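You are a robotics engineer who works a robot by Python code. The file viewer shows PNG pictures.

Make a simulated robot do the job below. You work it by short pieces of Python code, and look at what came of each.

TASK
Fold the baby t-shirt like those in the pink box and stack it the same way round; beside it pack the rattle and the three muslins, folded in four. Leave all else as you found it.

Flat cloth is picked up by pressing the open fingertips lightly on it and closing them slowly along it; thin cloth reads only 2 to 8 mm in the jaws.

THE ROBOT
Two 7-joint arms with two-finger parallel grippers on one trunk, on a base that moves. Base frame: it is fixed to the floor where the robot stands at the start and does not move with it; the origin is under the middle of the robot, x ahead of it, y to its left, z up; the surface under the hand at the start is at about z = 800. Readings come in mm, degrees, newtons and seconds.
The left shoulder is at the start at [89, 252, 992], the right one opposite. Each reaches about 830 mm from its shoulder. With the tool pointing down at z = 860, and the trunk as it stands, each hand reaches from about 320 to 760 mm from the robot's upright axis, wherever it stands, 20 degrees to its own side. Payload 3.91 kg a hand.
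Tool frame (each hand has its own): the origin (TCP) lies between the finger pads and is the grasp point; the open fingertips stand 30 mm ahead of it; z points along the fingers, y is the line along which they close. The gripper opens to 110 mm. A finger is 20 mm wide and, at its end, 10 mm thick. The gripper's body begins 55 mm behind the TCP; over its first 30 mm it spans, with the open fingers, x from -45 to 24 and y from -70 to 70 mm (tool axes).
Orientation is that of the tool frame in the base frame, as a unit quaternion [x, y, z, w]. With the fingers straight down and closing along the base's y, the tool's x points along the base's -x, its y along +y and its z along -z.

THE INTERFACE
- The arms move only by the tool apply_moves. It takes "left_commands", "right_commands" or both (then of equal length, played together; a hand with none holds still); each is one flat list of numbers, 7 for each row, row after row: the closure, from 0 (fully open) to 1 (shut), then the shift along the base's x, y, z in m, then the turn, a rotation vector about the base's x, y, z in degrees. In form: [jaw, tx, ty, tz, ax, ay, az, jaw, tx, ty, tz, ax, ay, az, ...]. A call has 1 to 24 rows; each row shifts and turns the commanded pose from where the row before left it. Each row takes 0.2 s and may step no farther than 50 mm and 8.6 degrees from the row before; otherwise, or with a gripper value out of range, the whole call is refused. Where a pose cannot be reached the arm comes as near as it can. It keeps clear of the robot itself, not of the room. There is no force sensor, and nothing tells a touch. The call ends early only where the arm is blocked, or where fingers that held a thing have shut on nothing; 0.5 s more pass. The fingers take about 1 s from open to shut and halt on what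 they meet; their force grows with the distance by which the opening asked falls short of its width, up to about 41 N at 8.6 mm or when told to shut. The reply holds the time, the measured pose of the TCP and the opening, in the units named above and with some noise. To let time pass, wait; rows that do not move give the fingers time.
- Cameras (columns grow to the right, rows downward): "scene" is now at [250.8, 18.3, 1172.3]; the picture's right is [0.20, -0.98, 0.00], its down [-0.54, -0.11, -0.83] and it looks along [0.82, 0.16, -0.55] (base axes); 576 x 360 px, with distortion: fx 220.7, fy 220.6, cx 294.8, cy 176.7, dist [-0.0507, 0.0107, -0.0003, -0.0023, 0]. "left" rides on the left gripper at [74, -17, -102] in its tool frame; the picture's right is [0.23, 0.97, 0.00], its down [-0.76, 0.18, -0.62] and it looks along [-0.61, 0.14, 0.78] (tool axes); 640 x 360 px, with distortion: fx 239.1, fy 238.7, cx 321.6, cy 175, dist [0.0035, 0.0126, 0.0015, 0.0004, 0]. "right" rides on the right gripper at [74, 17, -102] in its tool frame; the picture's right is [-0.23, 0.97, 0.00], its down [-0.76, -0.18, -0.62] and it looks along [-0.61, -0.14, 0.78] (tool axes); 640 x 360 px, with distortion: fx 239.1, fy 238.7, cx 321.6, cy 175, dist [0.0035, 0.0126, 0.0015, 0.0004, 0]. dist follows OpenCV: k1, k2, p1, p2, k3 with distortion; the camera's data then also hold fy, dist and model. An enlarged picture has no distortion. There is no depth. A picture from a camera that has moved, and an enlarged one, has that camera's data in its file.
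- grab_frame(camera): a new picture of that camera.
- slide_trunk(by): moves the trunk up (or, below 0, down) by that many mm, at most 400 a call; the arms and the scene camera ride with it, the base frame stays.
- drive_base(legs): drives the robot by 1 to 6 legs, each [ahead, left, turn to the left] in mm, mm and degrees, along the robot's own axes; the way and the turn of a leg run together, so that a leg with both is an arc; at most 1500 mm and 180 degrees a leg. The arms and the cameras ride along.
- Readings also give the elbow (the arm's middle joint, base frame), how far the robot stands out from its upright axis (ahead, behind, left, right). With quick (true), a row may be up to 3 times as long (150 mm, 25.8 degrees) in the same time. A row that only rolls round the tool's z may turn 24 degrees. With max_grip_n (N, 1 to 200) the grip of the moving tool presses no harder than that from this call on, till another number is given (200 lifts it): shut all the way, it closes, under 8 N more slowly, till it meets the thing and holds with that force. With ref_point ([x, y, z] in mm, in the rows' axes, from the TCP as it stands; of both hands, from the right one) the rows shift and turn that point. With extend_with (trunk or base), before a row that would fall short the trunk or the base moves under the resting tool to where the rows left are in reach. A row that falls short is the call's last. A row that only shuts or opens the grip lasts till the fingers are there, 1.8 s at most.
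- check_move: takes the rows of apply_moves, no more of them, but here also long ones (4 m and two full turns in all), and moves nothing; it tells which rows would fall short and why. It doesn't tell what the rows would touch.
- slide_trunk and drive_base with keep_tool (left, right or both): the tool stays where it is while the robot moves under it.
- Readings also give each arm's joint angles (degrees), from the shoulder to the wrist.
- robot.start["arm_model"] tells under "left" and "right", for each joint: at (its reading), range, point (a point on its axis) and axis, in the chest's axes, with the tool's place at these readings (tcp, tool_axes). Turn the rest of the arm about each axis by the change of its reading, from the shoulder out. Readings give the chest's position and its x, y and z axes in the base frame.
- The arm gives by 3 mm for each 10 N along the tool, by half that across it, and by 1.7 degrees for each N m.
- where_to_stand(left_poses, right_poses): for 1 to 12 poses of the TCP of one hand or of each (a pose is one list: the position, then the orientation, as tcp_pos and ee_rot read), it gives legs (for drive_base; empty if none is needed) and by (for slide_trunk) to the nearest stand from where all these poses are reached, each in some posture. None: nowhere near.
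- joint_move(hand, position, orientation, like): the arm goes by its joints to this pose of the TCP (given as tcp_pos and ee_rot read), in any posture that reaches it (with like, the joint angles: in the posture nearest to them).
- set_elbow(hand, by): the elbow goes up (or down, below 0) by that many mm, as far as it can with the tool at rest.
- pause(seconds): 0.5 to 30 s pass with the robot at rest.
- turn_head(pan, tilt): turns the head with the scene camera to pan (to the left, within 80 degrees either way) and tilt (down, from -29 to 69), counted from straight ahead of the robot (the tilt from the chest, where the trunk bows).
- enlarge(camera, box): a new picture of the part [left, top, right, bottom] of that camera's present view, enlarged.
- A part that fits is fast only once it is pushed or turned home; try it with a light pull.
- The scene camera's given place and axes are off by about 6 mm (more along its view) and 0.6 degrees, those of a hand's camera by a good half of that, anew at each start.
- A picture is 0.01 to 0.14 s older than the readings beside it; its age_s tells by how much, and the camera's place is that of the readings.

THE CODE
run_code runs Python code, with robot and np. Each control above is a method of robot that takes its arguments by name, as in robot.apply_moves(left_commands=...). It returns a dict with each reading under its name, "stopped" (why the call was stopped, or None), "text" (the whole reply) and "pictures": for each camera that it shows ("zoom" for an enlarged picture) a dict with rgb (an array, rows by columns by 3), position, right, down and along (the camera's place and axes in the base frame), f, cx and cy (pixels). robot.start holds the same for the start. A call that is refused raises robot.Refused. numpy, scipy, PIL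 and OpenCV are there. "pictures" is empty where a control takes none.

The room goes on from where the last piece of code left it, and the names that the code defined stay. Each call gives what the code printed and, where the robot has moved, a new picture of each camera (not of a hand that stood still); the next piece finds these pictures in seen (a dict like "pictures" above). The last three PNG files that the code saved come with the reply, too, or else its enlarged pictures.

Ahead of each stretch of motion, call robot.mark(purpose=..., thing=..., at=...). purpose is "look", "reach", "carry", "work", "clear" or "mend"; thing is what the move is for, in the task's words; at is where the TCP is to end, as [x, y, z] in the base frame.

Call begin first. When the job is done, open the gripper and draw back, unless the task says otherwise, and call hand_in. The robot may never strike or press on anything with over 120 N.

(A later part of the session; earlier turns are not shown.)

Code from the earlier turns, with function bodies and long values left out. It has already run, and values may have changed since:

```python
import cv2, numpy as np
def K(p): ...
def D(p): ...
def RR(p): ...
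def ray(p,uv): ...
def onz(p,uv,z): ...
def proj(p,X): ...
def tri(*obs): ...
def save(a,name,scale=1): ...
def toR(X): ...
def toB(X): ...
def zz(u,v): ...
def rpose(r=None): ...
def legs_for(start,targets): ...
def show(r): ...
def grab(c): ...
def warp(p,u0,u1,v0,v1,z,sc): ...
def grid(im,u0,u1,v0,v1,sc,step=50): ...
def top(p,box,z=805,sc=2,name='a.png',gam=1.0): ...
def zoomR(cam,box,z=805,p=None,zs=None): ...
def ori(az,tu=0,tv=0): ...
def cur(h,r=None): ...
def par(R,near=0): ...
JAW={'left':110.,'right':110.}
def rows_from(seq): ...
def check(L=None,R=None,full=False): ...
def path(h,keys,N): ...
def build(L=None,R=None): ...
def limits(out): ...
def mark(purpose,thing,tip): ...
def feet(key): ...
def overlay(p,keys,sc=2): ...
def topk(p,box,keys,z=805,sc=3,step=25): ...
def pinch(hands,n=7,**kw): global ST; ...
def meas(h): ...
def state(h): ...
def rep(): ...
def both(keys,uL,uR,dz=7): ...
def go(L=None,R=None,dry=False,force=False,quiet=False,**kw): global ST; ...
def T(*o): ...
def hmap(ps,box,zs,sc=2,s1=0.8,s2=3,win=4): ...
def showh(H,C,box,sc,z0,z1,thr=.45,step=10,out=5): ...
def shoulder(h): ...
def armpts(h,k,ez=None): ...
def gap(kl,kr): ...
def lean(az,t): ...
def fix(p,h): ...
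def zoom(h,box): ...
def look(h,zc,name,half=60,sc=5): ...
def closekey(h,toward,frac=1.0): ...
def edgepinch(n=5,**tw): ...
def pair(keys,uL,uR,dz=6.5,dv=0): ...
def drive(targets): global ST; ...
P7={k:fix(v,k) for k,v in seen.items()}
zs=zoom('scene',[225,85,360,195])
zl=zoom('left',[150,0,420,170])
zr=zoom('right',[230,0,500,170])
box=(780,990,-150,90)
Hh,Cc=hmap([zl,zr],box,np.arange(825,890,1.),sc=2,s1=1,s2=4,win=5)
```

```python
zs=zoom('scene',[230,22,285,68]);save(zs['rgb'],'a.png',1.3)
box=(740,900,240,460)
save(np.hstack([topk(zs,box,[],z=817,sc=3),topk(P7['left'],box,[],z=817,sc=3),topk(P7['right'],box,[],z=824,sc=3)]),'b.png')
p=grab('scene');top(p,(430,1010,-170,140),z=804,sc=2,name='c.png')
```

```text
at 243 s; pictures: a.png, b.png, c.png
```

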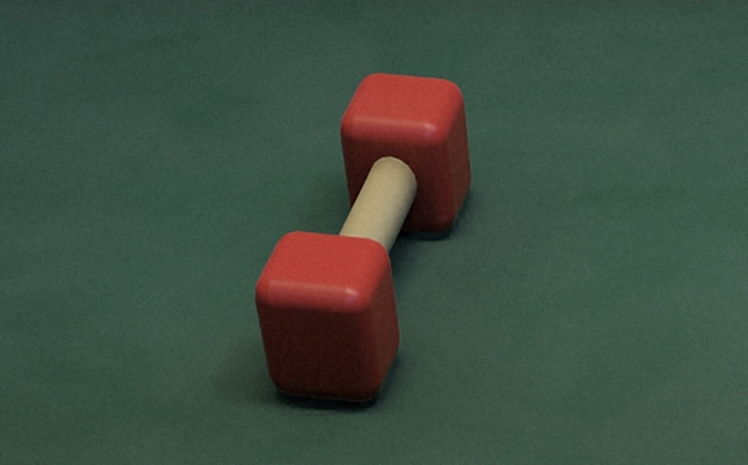

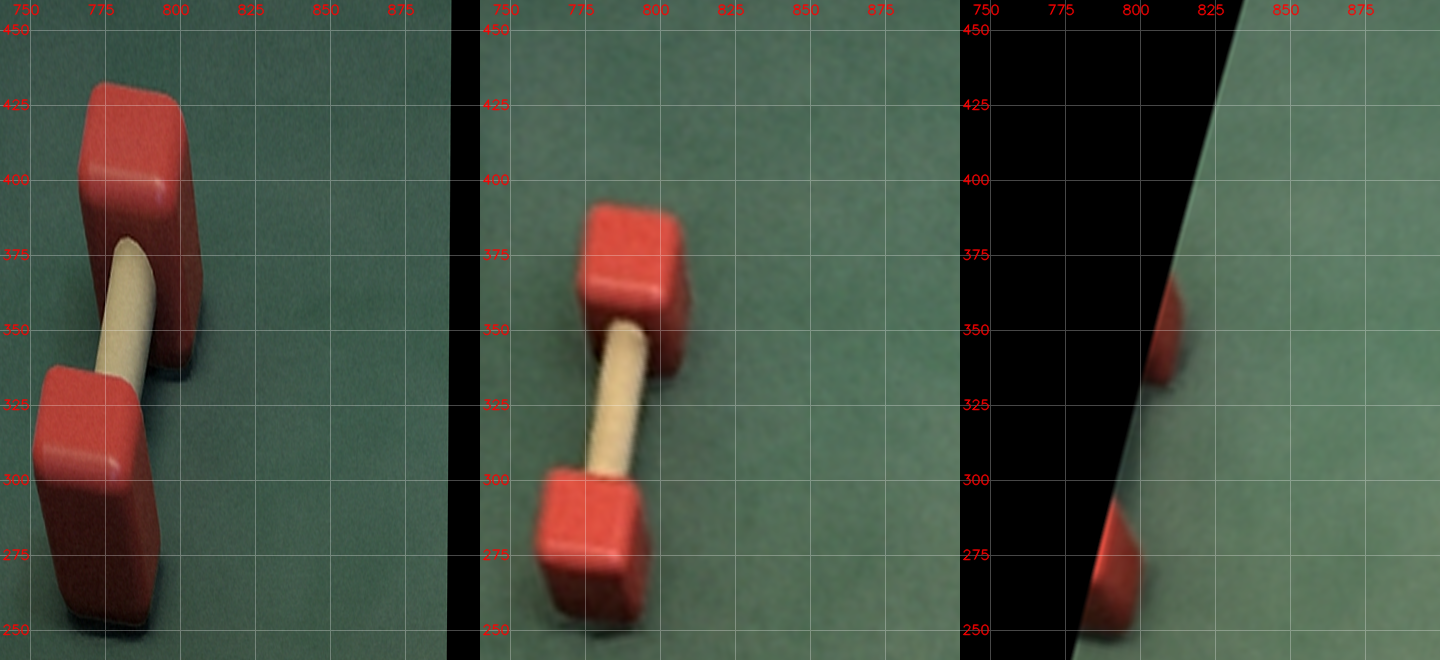

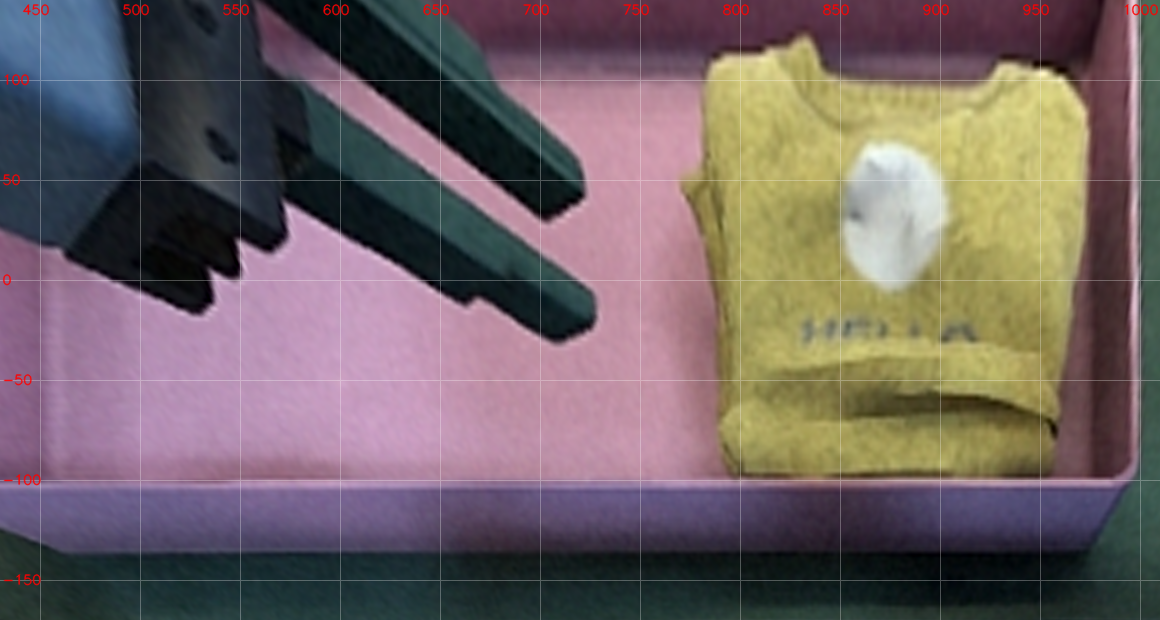

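```python
mark('reach','rattle',[785,318,850])
drive([(895,-425,90)])
go(L=[(8,[788,200,925,45,16,18,50]),(15,[784,312,856,*lean(82,22),56])])
zl=look('left',817,'a.png',half=80)
```

```text
t 244.8 stopped None base [ 893.79 -428.53   89.8 ] [-251.0, 263.0]
   left [793.    1.9 925.    0.1  27.9   8.2] err [0. 0. 0.] w 24.2 j [130.  50. -70. 128. -76.  78.  -9.]
   right [998.3   2.6 930.5 180.1 -28.2   7.9] err [0. 0. 0.] w 26.4 j [126.  48. -63. 127. -77.  82.  -9.]
rows 15 t 248.3 stopped None base [ 893.85 -428.31   89.8 ] [-251.0, 263.0]
   left [784.1 312.4 855.7  81.8   3.2  21.9] err [ 0.1  0.4 -0.3] w 54.3 j [ 131.   16.  -85.   60. -102.   79.   37.]
   right [998.3   2.8 930.5 180.1 -28.1   7.9] err [0. 0. 0.] w 26.4 j [126.  48. -63. 127. -77.  82.  -9.]
at 248 s; pictures: scene, right, left, a.png
```

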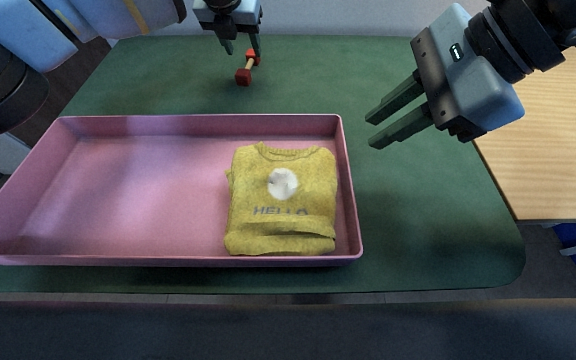

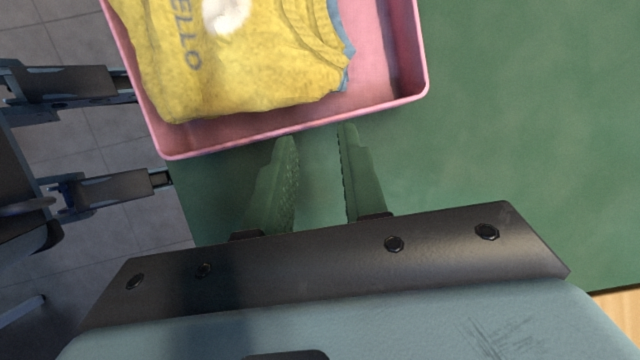

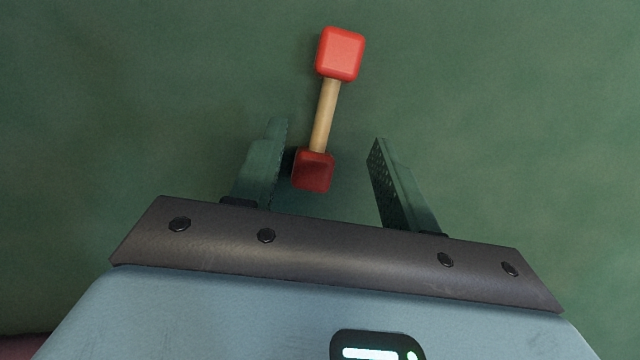

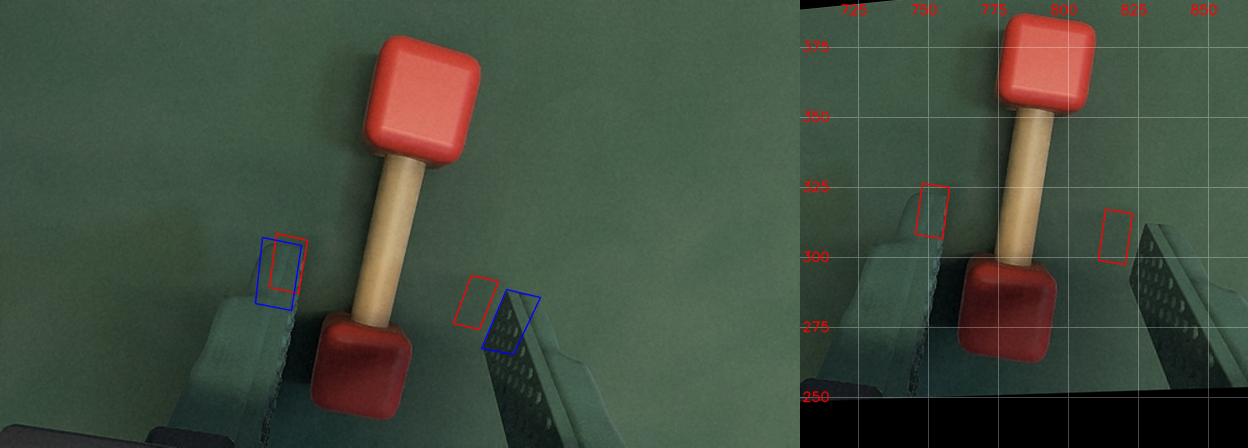

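```python
mark('reach','rattle',[786,330,808])
go(L=[(4,[786,330,808,*lean(82,22),40])],quiet=True)
ST=robot.apply_moves(left_commands=[1,0,0,0,0,0,0],max_grip_n=20);JAW['left']=0.;rep()
if ST['left_grip_width']>8:
    mark('carry','rattle',[756,-10,812])
    go(L=[(5,[784,290,890,*lean(83,22),0]),(11,[765,90,905,*lean(88,22),0]),(15,[756,-5,870,*lean(90,22),0]),(20,[756,-10,813,*lean(90,22),0])])
    zl=look('left',820,'a.png',half=110)
```

```text
t 251.9 stopped None base [ 893.85 -428.31   89.8 ] [-251.0, 263.0]
   left [786.9 330.4 808.5  82.    3.2  21.8] err [0.9 0.4 0.5] w 12.8 j [ 127.   13.  -86.   54. -104.   75.   34.]
   right [998.4   2.9 930.4 180.2 -28.1   7.8] err [0. 0. 0.] w 26.4 j [126.  48. -63. 127. -77.  82.  -9.]
rows 20 t 256.3 stopped None base [ 893.85 -428.31   89.8 ] [-251.0, 263.0]
   left [756.9  -9.9 814.7  89.8   0.2  22. ] err [0.9 0.1 1.7] w 12.8 j [ 132.   41.  -90.  142. -106.   93.  100.]
   right [998.4   2.7 930.5 180.1 -28.2   7.9] err [0. 0. 0.] w 26.4 j [126.  48. -63. 127. -77.  82.  -9.]
at 256 s; pictures: scene, left, a.png
```

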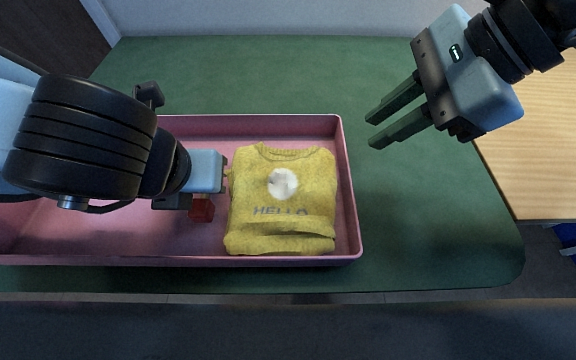

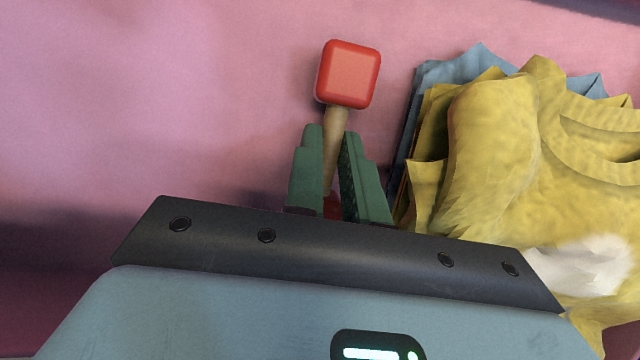

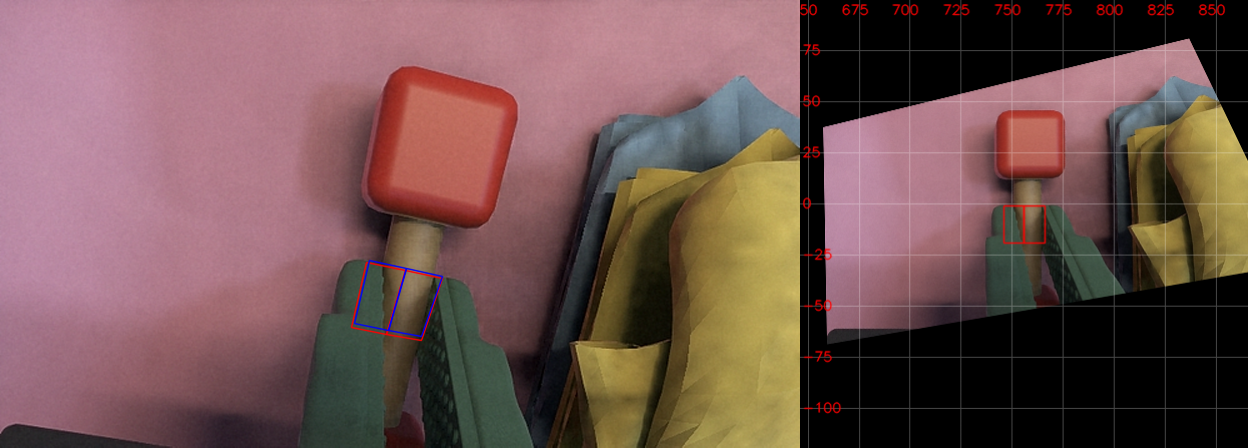

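```python
mark('clear','rattle',[720,70,990])
go(L=[(3,[756,-10,814,*lean(90,22),32]),(7,[754,-12,880,*lean(90,20),32]),(14,[720,75,990,70,8,15,34])],
   R=[(3,list(state('right'))),(14,[1070,75,995,130,-12,15,34])],max_grip_n=200)
Pbox=grab('scene');zs=zoom('scene',[150,125,370,270]);save(zs['rgb'],'a.png',2)
mark('reach','three muslins',[1640,150,990])
drive([(1480,-490,90),(1790,-355,90)])
```

```text
rows 14 t 260.2 stopped None base [ 893.85 -428.31   89.8 ] [-251.0, 263.0]
   left [720.9  75.  990.6  69.9   8.2  15. ] err [0.9 0.  0.6] w 35.0 j [143.  44. -72. 111. -79. 100.  50.]
   right [1070.2   74.6  995.5  130.3  -11.8   15. ] err [ 0.2 -0.4  0.5] w 32.3 j [141.  46. -69. 111. -78.  98.  28.]
t 268.8 stopped None base [1789.58 -350.06   90.1 ] [-249.0, 265.0]
   left [1608.   148.5  990.5   70.2    8.2   15. ] err [0. 0. 0.] w 35.0 j [143.  44. -72. 111. -79. 100.  50.]
   right [1957.4  149.9  995.6  130.6  -11.9   15. ] err [0. 0. 0.] w 32.3 j [141.  46. -69. 111. -78.  98.  28.]
at 269 s; pictures: scene, right, left, a.png
```

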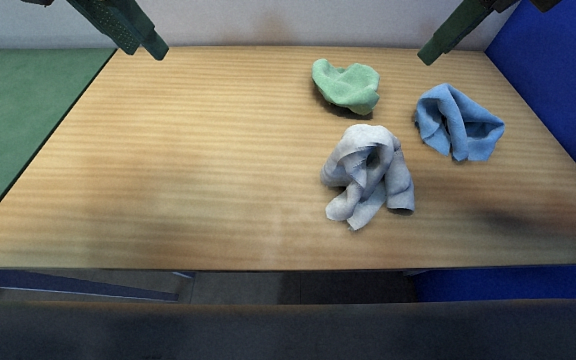

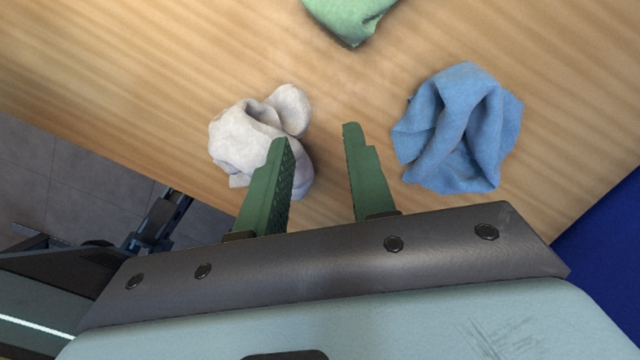

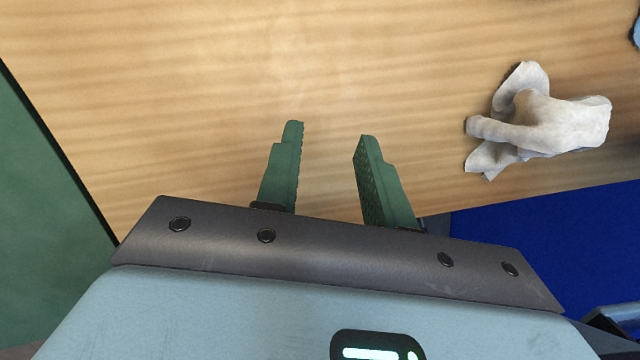

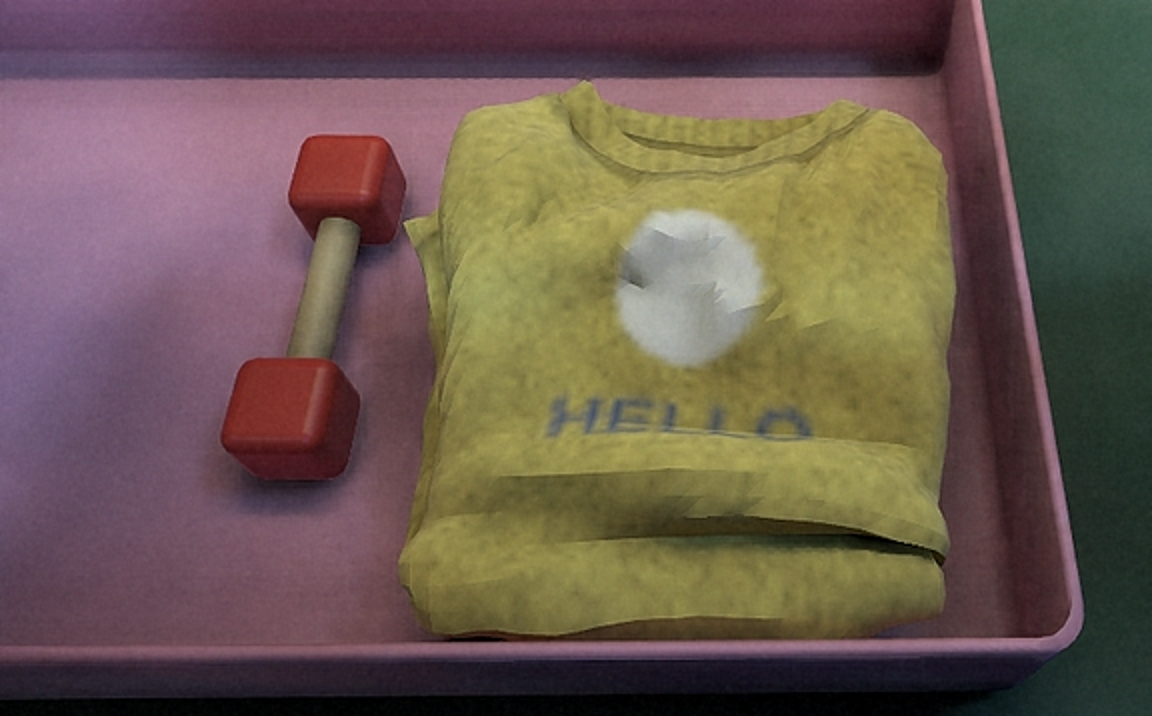

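```python
P8={k:fix(v,k) for k,v in seen.items()}
def enh(a,g=0.8): return np.clip((a/255.)**g*255,0,255)
zs=zoom('scene',[300,115,435,240]);save(enh(zs['rgb']),'a.png',2)
zl=zoom('left',[450,50,630,190]);save(zl['rgb'],'b.png',2)
zr=zoom('right',[185,75,335,210]);save(zr['rgb'],'c.png',2)
```

```text
at 269 s; pictures: a.png, b.png, c.png
```

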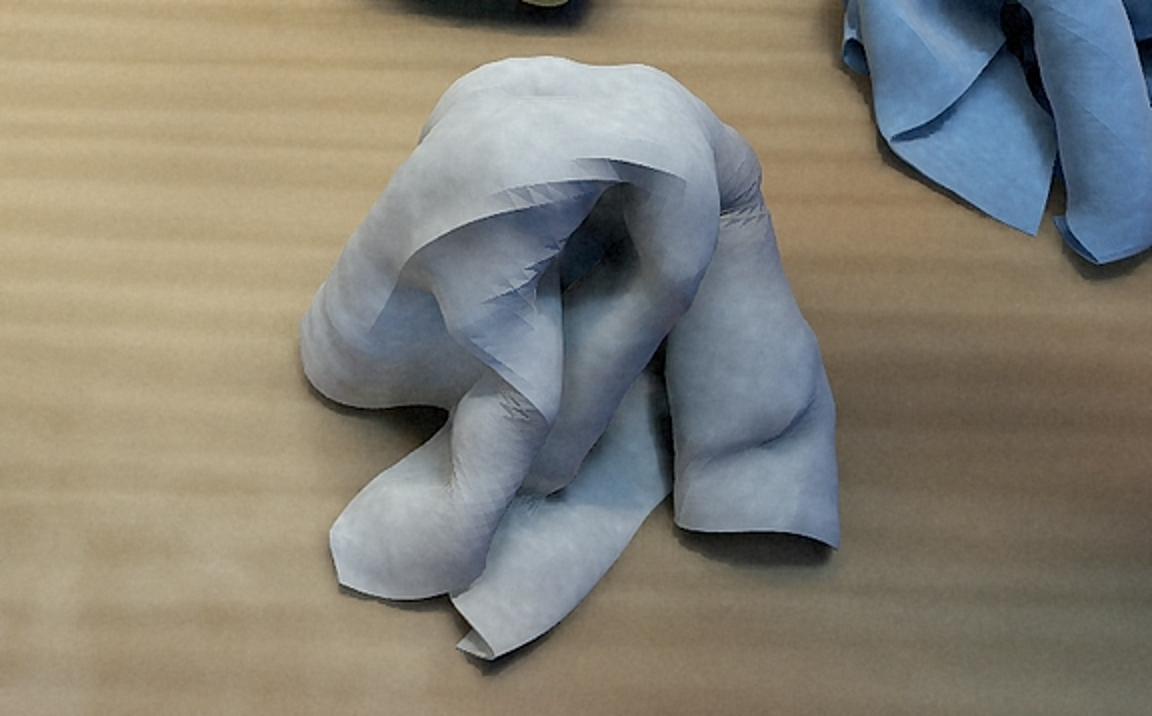

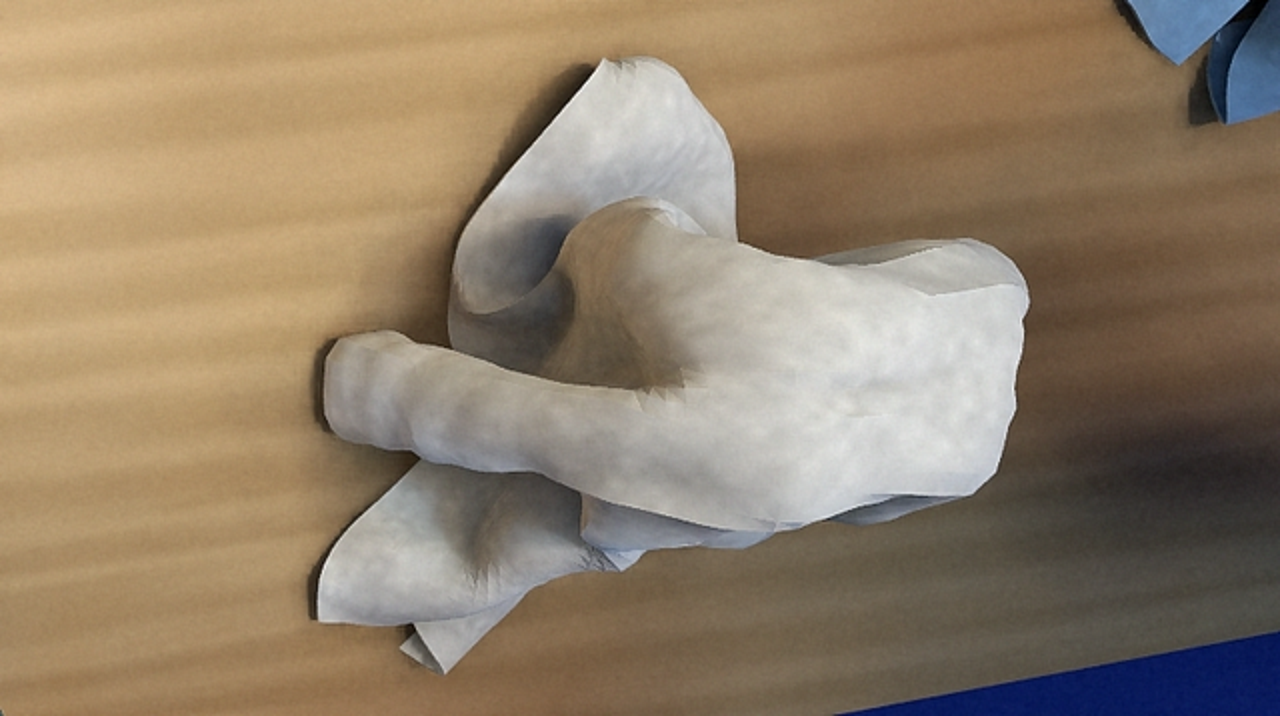

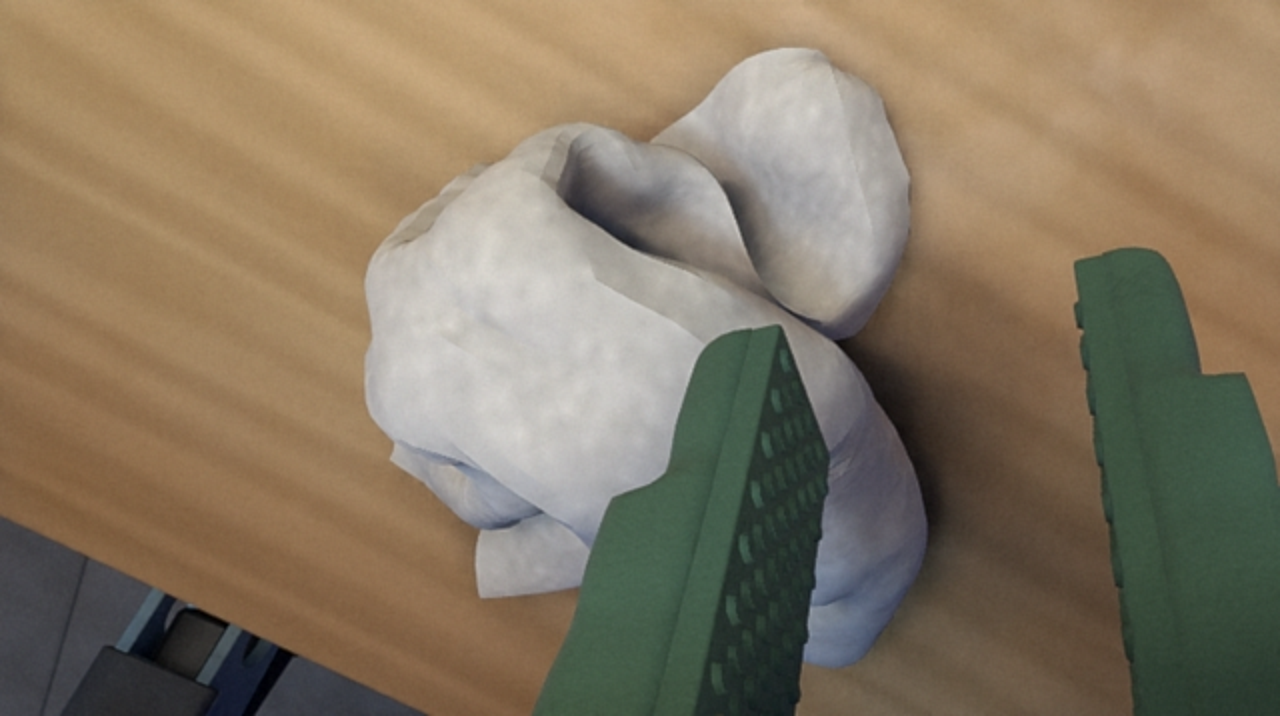

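```python
a=zoom('scene',[325,195,385,240]);b=zoom('scene',[378,180,428,222]);c=zoom('left',[455,135,535,190]);d=zoom('left',[480,52,570,115])
def tile(ims,w=760,g=0.8):
    ims=[cv2.resize(enh(i['rgb'],g).astype(np.uint8),(w,int(w*.6)),interpolation=cv2.INTER_CUBIC) for i in ims]
    while len(ims)%2: ims.append(np.zeros_like(ims[0]))
    return np.vstack([np.hstack(ims[i:i+2]) for i in range(0,len(ims),2)])
save(tile([a,b,c,d]),'a.png')
e=zoom('scene',[300,50,395,122]);f=zoom('scene',[405,75,515,168]);g=zoom('right',[380,50,535,205]);h_=zoom('right',[285,0,410,60])
save(tile([e,h_,f,g]),'b.png')
print(*T((zs,(458,648),2),(zl,(400,648),2)),*T((zs,(493,660),2),(zl,(443,673),2)),*T((zs,(550,60),2),(zl,(850,330),2)))
```

```text
[1869.4    -5.22  802.15] [2.6 2.6] [1876.51  -11.36  811.87] [3.2 3.2] [1882.75  112.36  904.1 ] [3. 3.]
at 269 s; pictures: a.png, b.png
```

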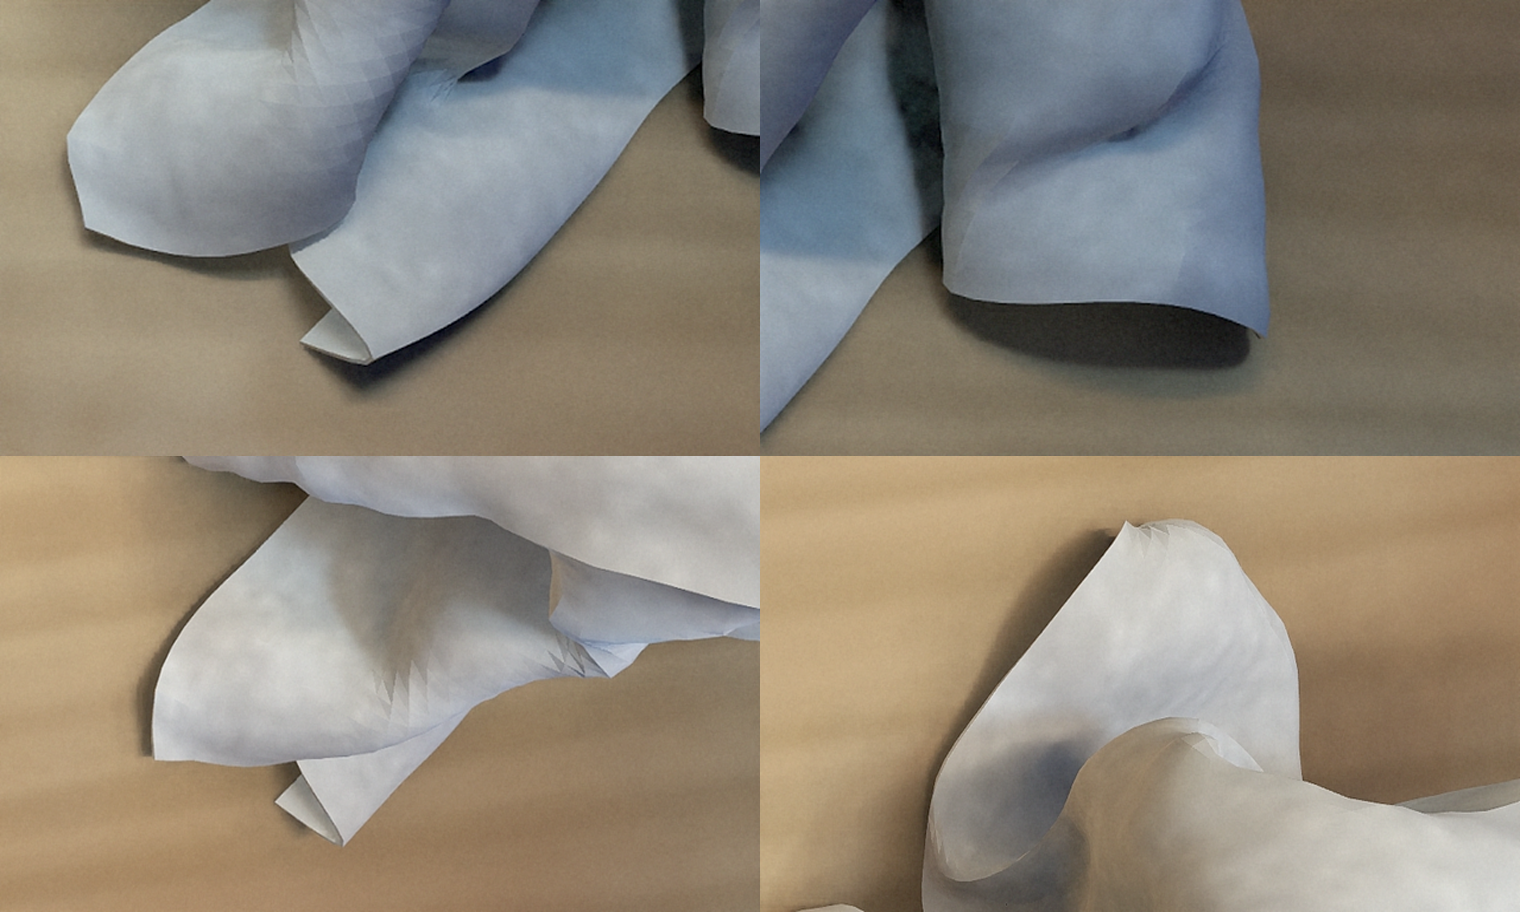

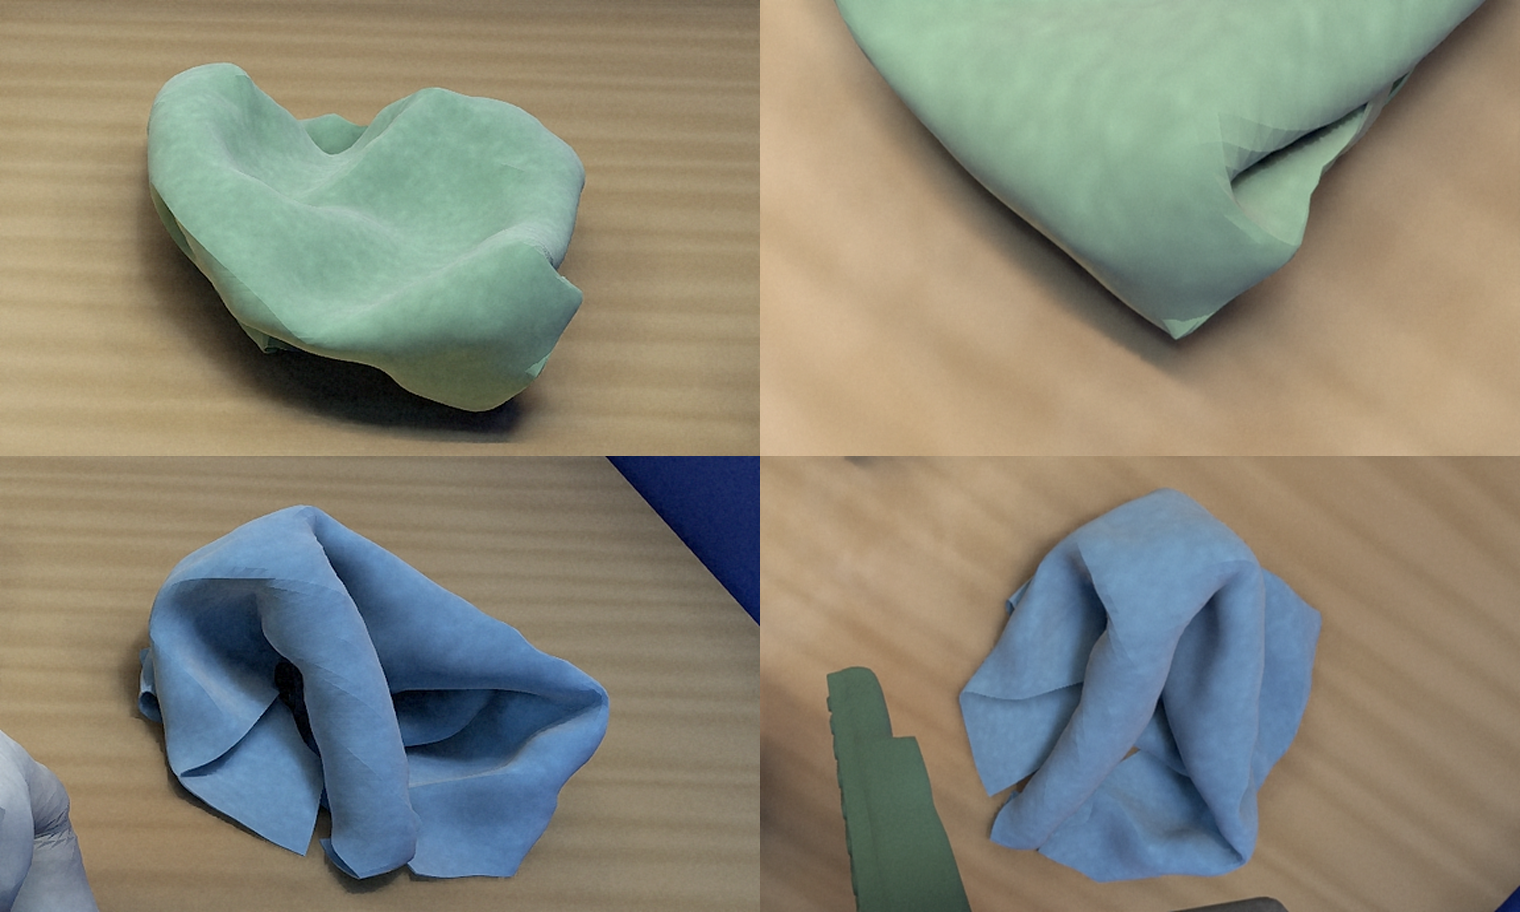

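```python
mark('reach','three muslins',[1882,-3,836])
go(R=[(6,[1915,20,935,135,-4,4,34]),(11,[1882,-3,838,138,0,0,34])])
zr=look('right',812,'a.png')
```

```text
rows 11 t 271.5 stopped None base [1789.85 -349.91   90.1 ] [-249.0, 265.0]
   left [1609.   148.8  990.5   70.2    8.2   15. ] err [0. 0. 0.] w 35.0 j [143.  44. -72. 111. -79. 100.  50.]
   right [1882.3   -3.   837.   138.    -0.1    0. ] err [ 0.3  0.  -1. ] w 32.3 j [133.  32. -82. 134. -78.  94.  55.]
at 272 s; pictures: scene, right, a.png
```

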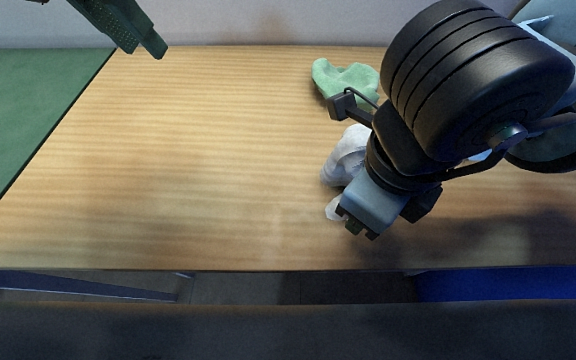

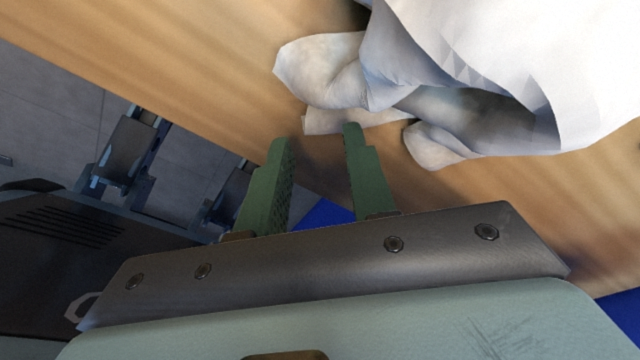

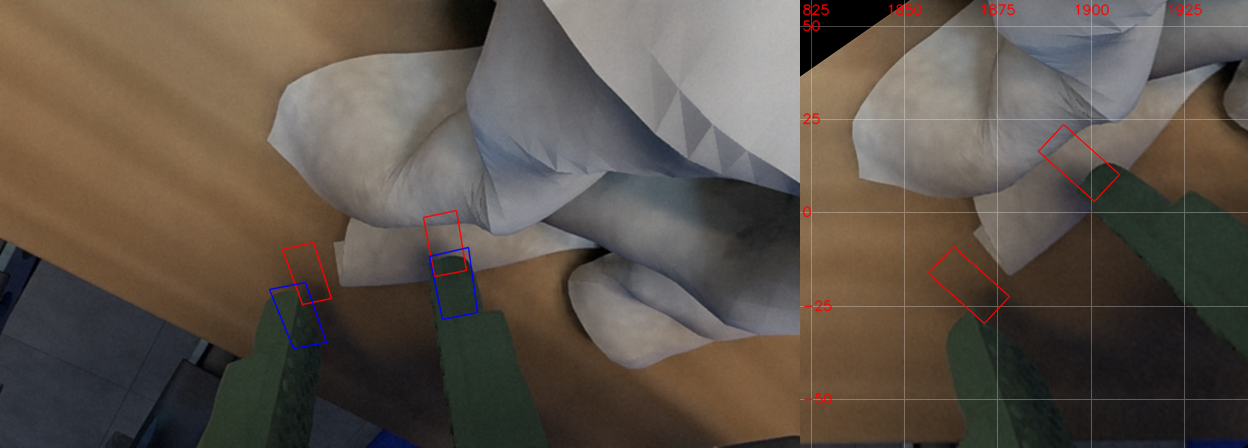

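```python
JAW['right']=32.5
mark('reach','three muslins',[1883,-5,805])
go(R=[(4,[1883,-5,805,138,0,0,32.5])])
edgepinch(n=5,right=(1,1))
zr=look('right',810,'a.png')
go(R=[(6,[1880,40,930,145,-5,8,0]),(14,[1830,170,1130,165,-25,20,0]),(20,[1790,220,1250,180,-45,20,0])],dry=True)
```

```text
rows 4 t 272.6 stopped None base [1789.87 -350.01   90.1 ] [-249.0, 265.0]
   left [1609.   148.7  990.5   70.2    8.    15. ] err [0. 0. 0.] w 35.0 j [143.  44. -72. 111. -79. 100.  50.]
   right [1883.9   -5.3  804.7  137.9   -0.1    0. ] err [ 0.9 -0.3 -0.3] w 32.3 j [129.  32. -85. 136. -84.  93.  56.]
rows 7 t 274.3 stopped None base [1789.87 -350.01   90.1 ] [-249.0, 265.0]
   left [1608.9  148.5  990.5   70.2    8.2   15. ] err [0. 0. 0.] w 35.0 j [143.  44. -72. 111. -79. 100.  50.]
   right [1894.     6.3  805.7  137.9   -0.4   -0. ] err [0.8 0.  0.7] w 2.0 j [129.  35. -85. 134. -84.  93.  52.]
NOT MOVED 20 {'right': (32.2, 4.6)} right hand would fall short: row 8, 9, 10, 11, 12, 13, 14, 15, 16, 17, 18, 19, 20 (row 8: the arm would meet the robot's body; short by 4.0 mm and 0.0 degrees; another posture of the arm reaches the last pose; with extend_with the robot looks for a place from which the rows are in reach)
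at 274 s; pictures: scene, right, a.png
```

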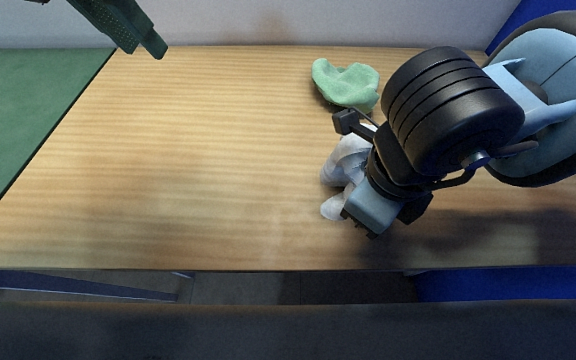

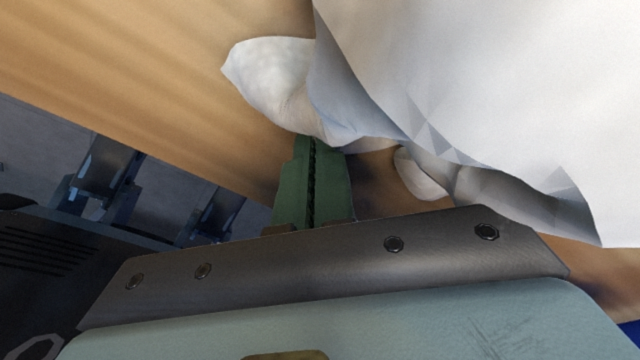

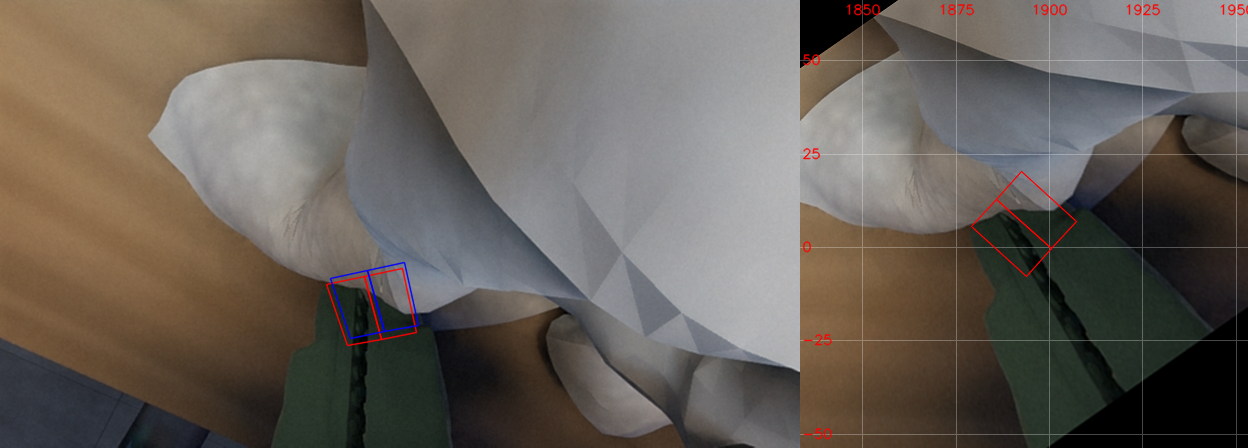

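```python
Rk=[(5,[1865,40,900,145,-12,0,0]),(11,[1810,150,1060,165,-35,5,0]),(18,[1780,220,1240,180,-55,15,0])]
Lk=[(18,[1500,170,990,40,25,15,35])]
go(R=Rk,L=Lk,dry=True)
mark('work','three muslins',[1780,220,1240])
go(R=Rk,L=Lk)
ST=robot.turn_head(pan=0,tilt=32)
```

```text
NOT MOVED 18 {'left': (8.6, 2.4), 'right': (35.4, 5.9)} every row is in reach
rows 18 t 278.4 stopped None base [1789.87 -350.01   90.1 ] [-249.0, 265.0]
   left [1500.3  170.2  990.2   40.1   25.    15.3] err [0.3 0.2 0.2] w 35.0 j [131.  64. -62. 105. -72.  92.  -3.]
   right [1780.9  220.1 1239.8  179.8  -54.9   15.1] err [ 0.9  0.1 -0.2] w 1.8 j [148.  16. -50.  64. -73.  84. -27.]
at 280 s; pictures: scene, right, left
```

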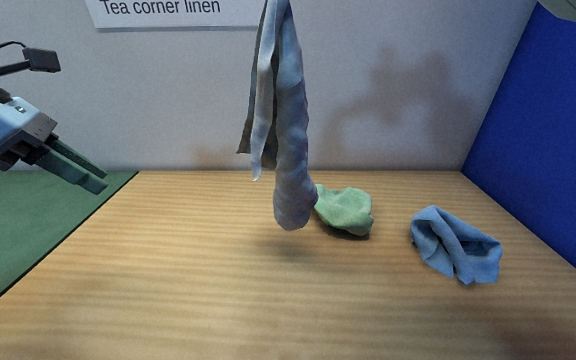

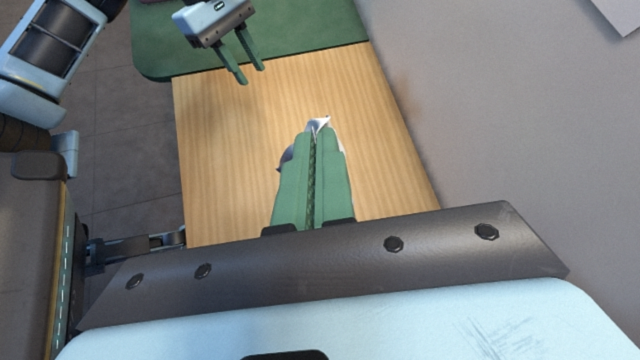

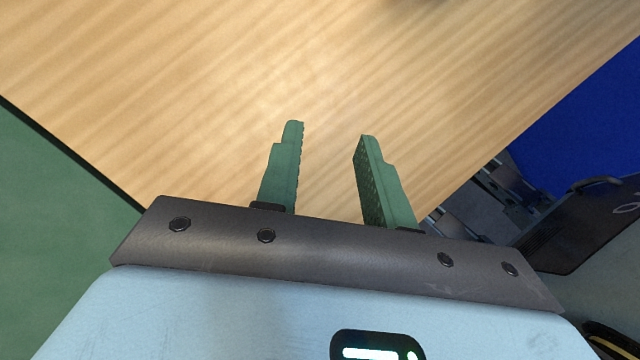

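```python
zs=zoom('scene',[200,0,360,245]);save(enh(zs['rgb']),'a.png',2.5)
z2=zoom('scene',[225,125,305,195]);save(enh(z2['rgb']),'b.png',2)
def onv(p,uv,v):
    d=toR(ray(p,uv));o=toR(p['position']);return o+d*(v-o[1])/d[1]
p=seen['scene']
for uv in [(237,152),(253,181),(292,231)]: print(uv,[onv(p,uv,v) for v in (180,220,260)])
z3=zoom('right',[260,95,370,195]);save(z3['rgb'],'c.png',1.5)
```

```text
(237, 152) [array([1704.75,  180.  , 1040.65]), array([1693.12,  220.  , 1021.5 ]), array([1681.49,  260.  , 1002.34])]
(253, 181) [array([1722.15,  180.  ,  992.8 ]), array([1713.04,  220.  ,  966.71]), array([1703.93,  260.  ,  940.62])]
(292, 231) [array([1779.78,  180.  ,  888.37]), array([1779.02,  220.  ,  847.16]), array([1778.26,  260.  ,  805.94])]
at 283 s; pictures: a.png, b.png, c.png
```

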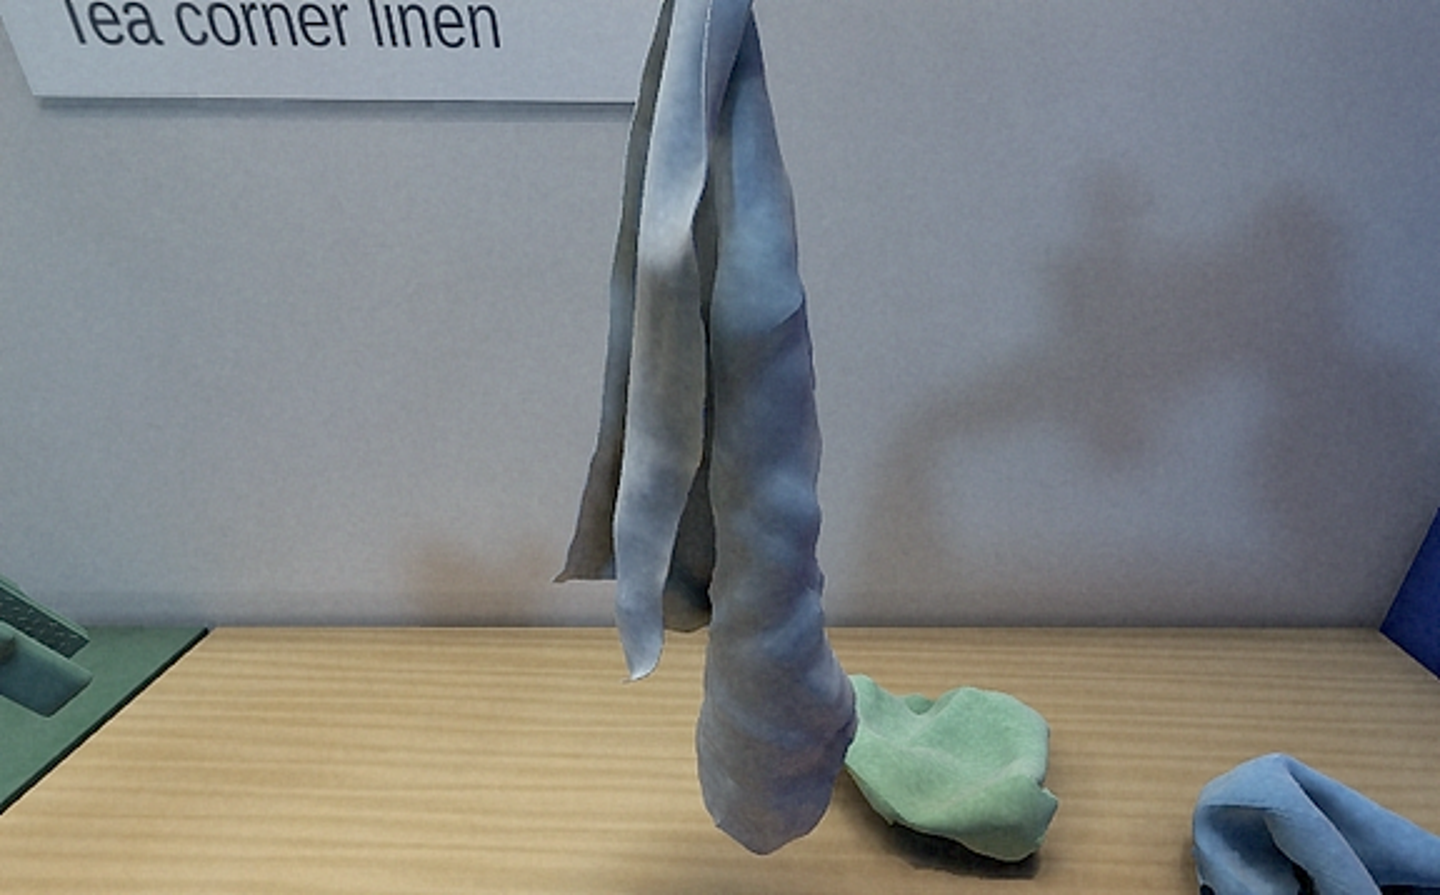

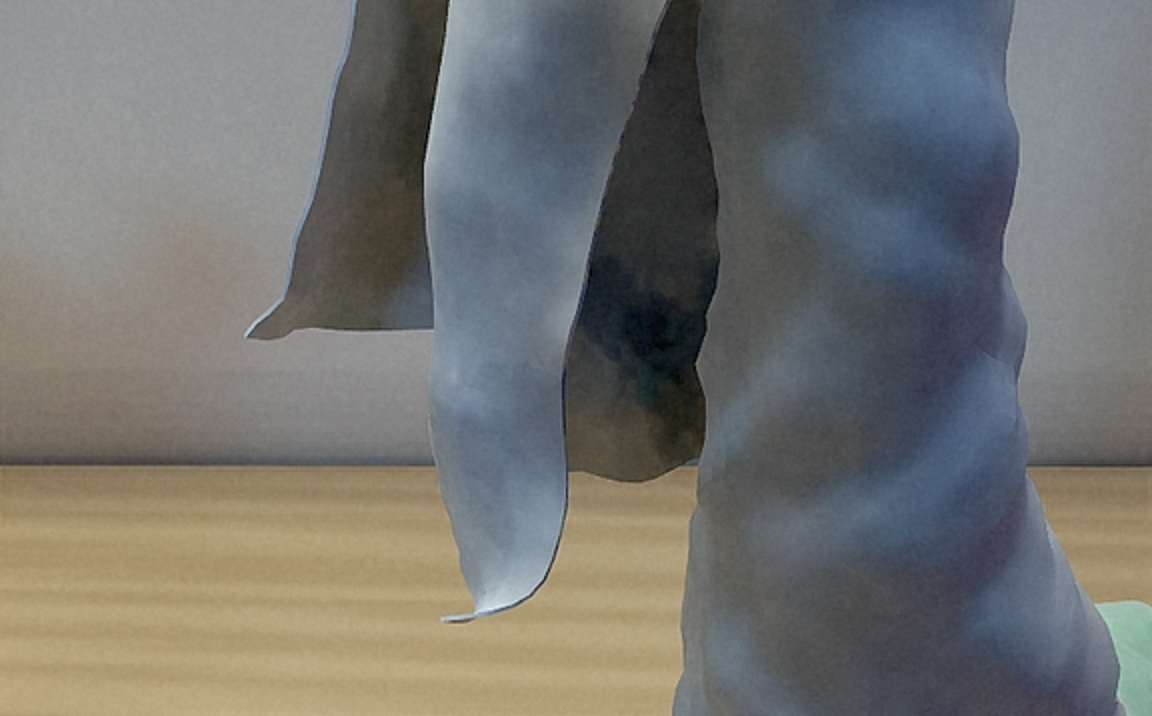

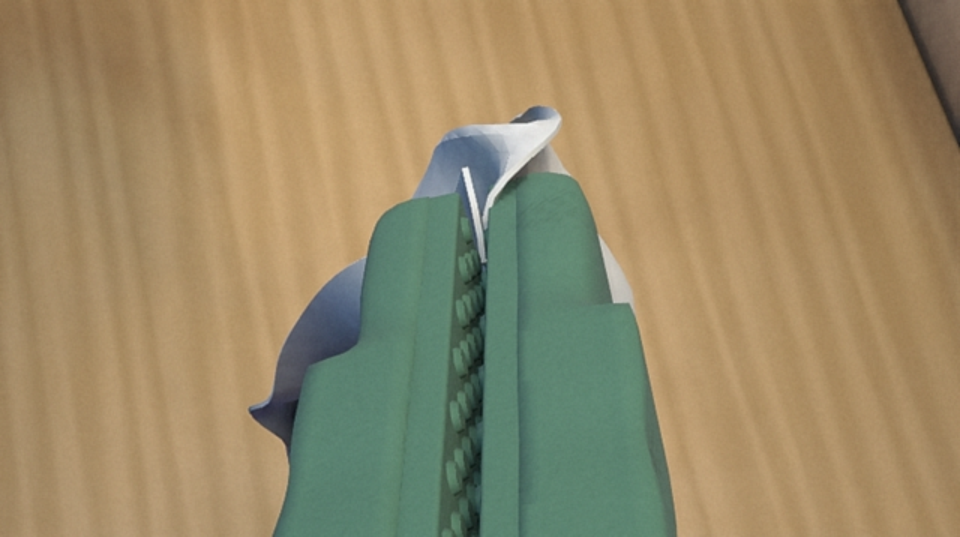

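```python
mark('reach','three muslins',[1615,265,1000])
go(L=[(12,[1615,265,1002,0,80,0,60])])
zs=zoom('scene',[160,100,320,200]);save(enh(zs['rgb']),'a.png',2)
zl=zoom('left',[220,0,460,180]);save(enh(zl['rgb']),'b.png',2)
```

```text
rows 12 t 286.0 stopped None base [1789.87 -350.01   90.1 ] [-249.0, 265.0]
   left [1615.4  265.  1001.7   -0.1   80.1    0.1] err [ 0.4  0.  -0.3] w 59.0 j [107.  43. -46.  75. -42.  75. -62.]
   right [1781.1  220.1 1239.5  179.8  -54.9   15.1] err [ 1.1  0.1 -0.5] w 1.8 j [147.  17. -50.  65. -73.  84. -27.]
at 286 s; pictures: scene, left, a.png, b.png
```

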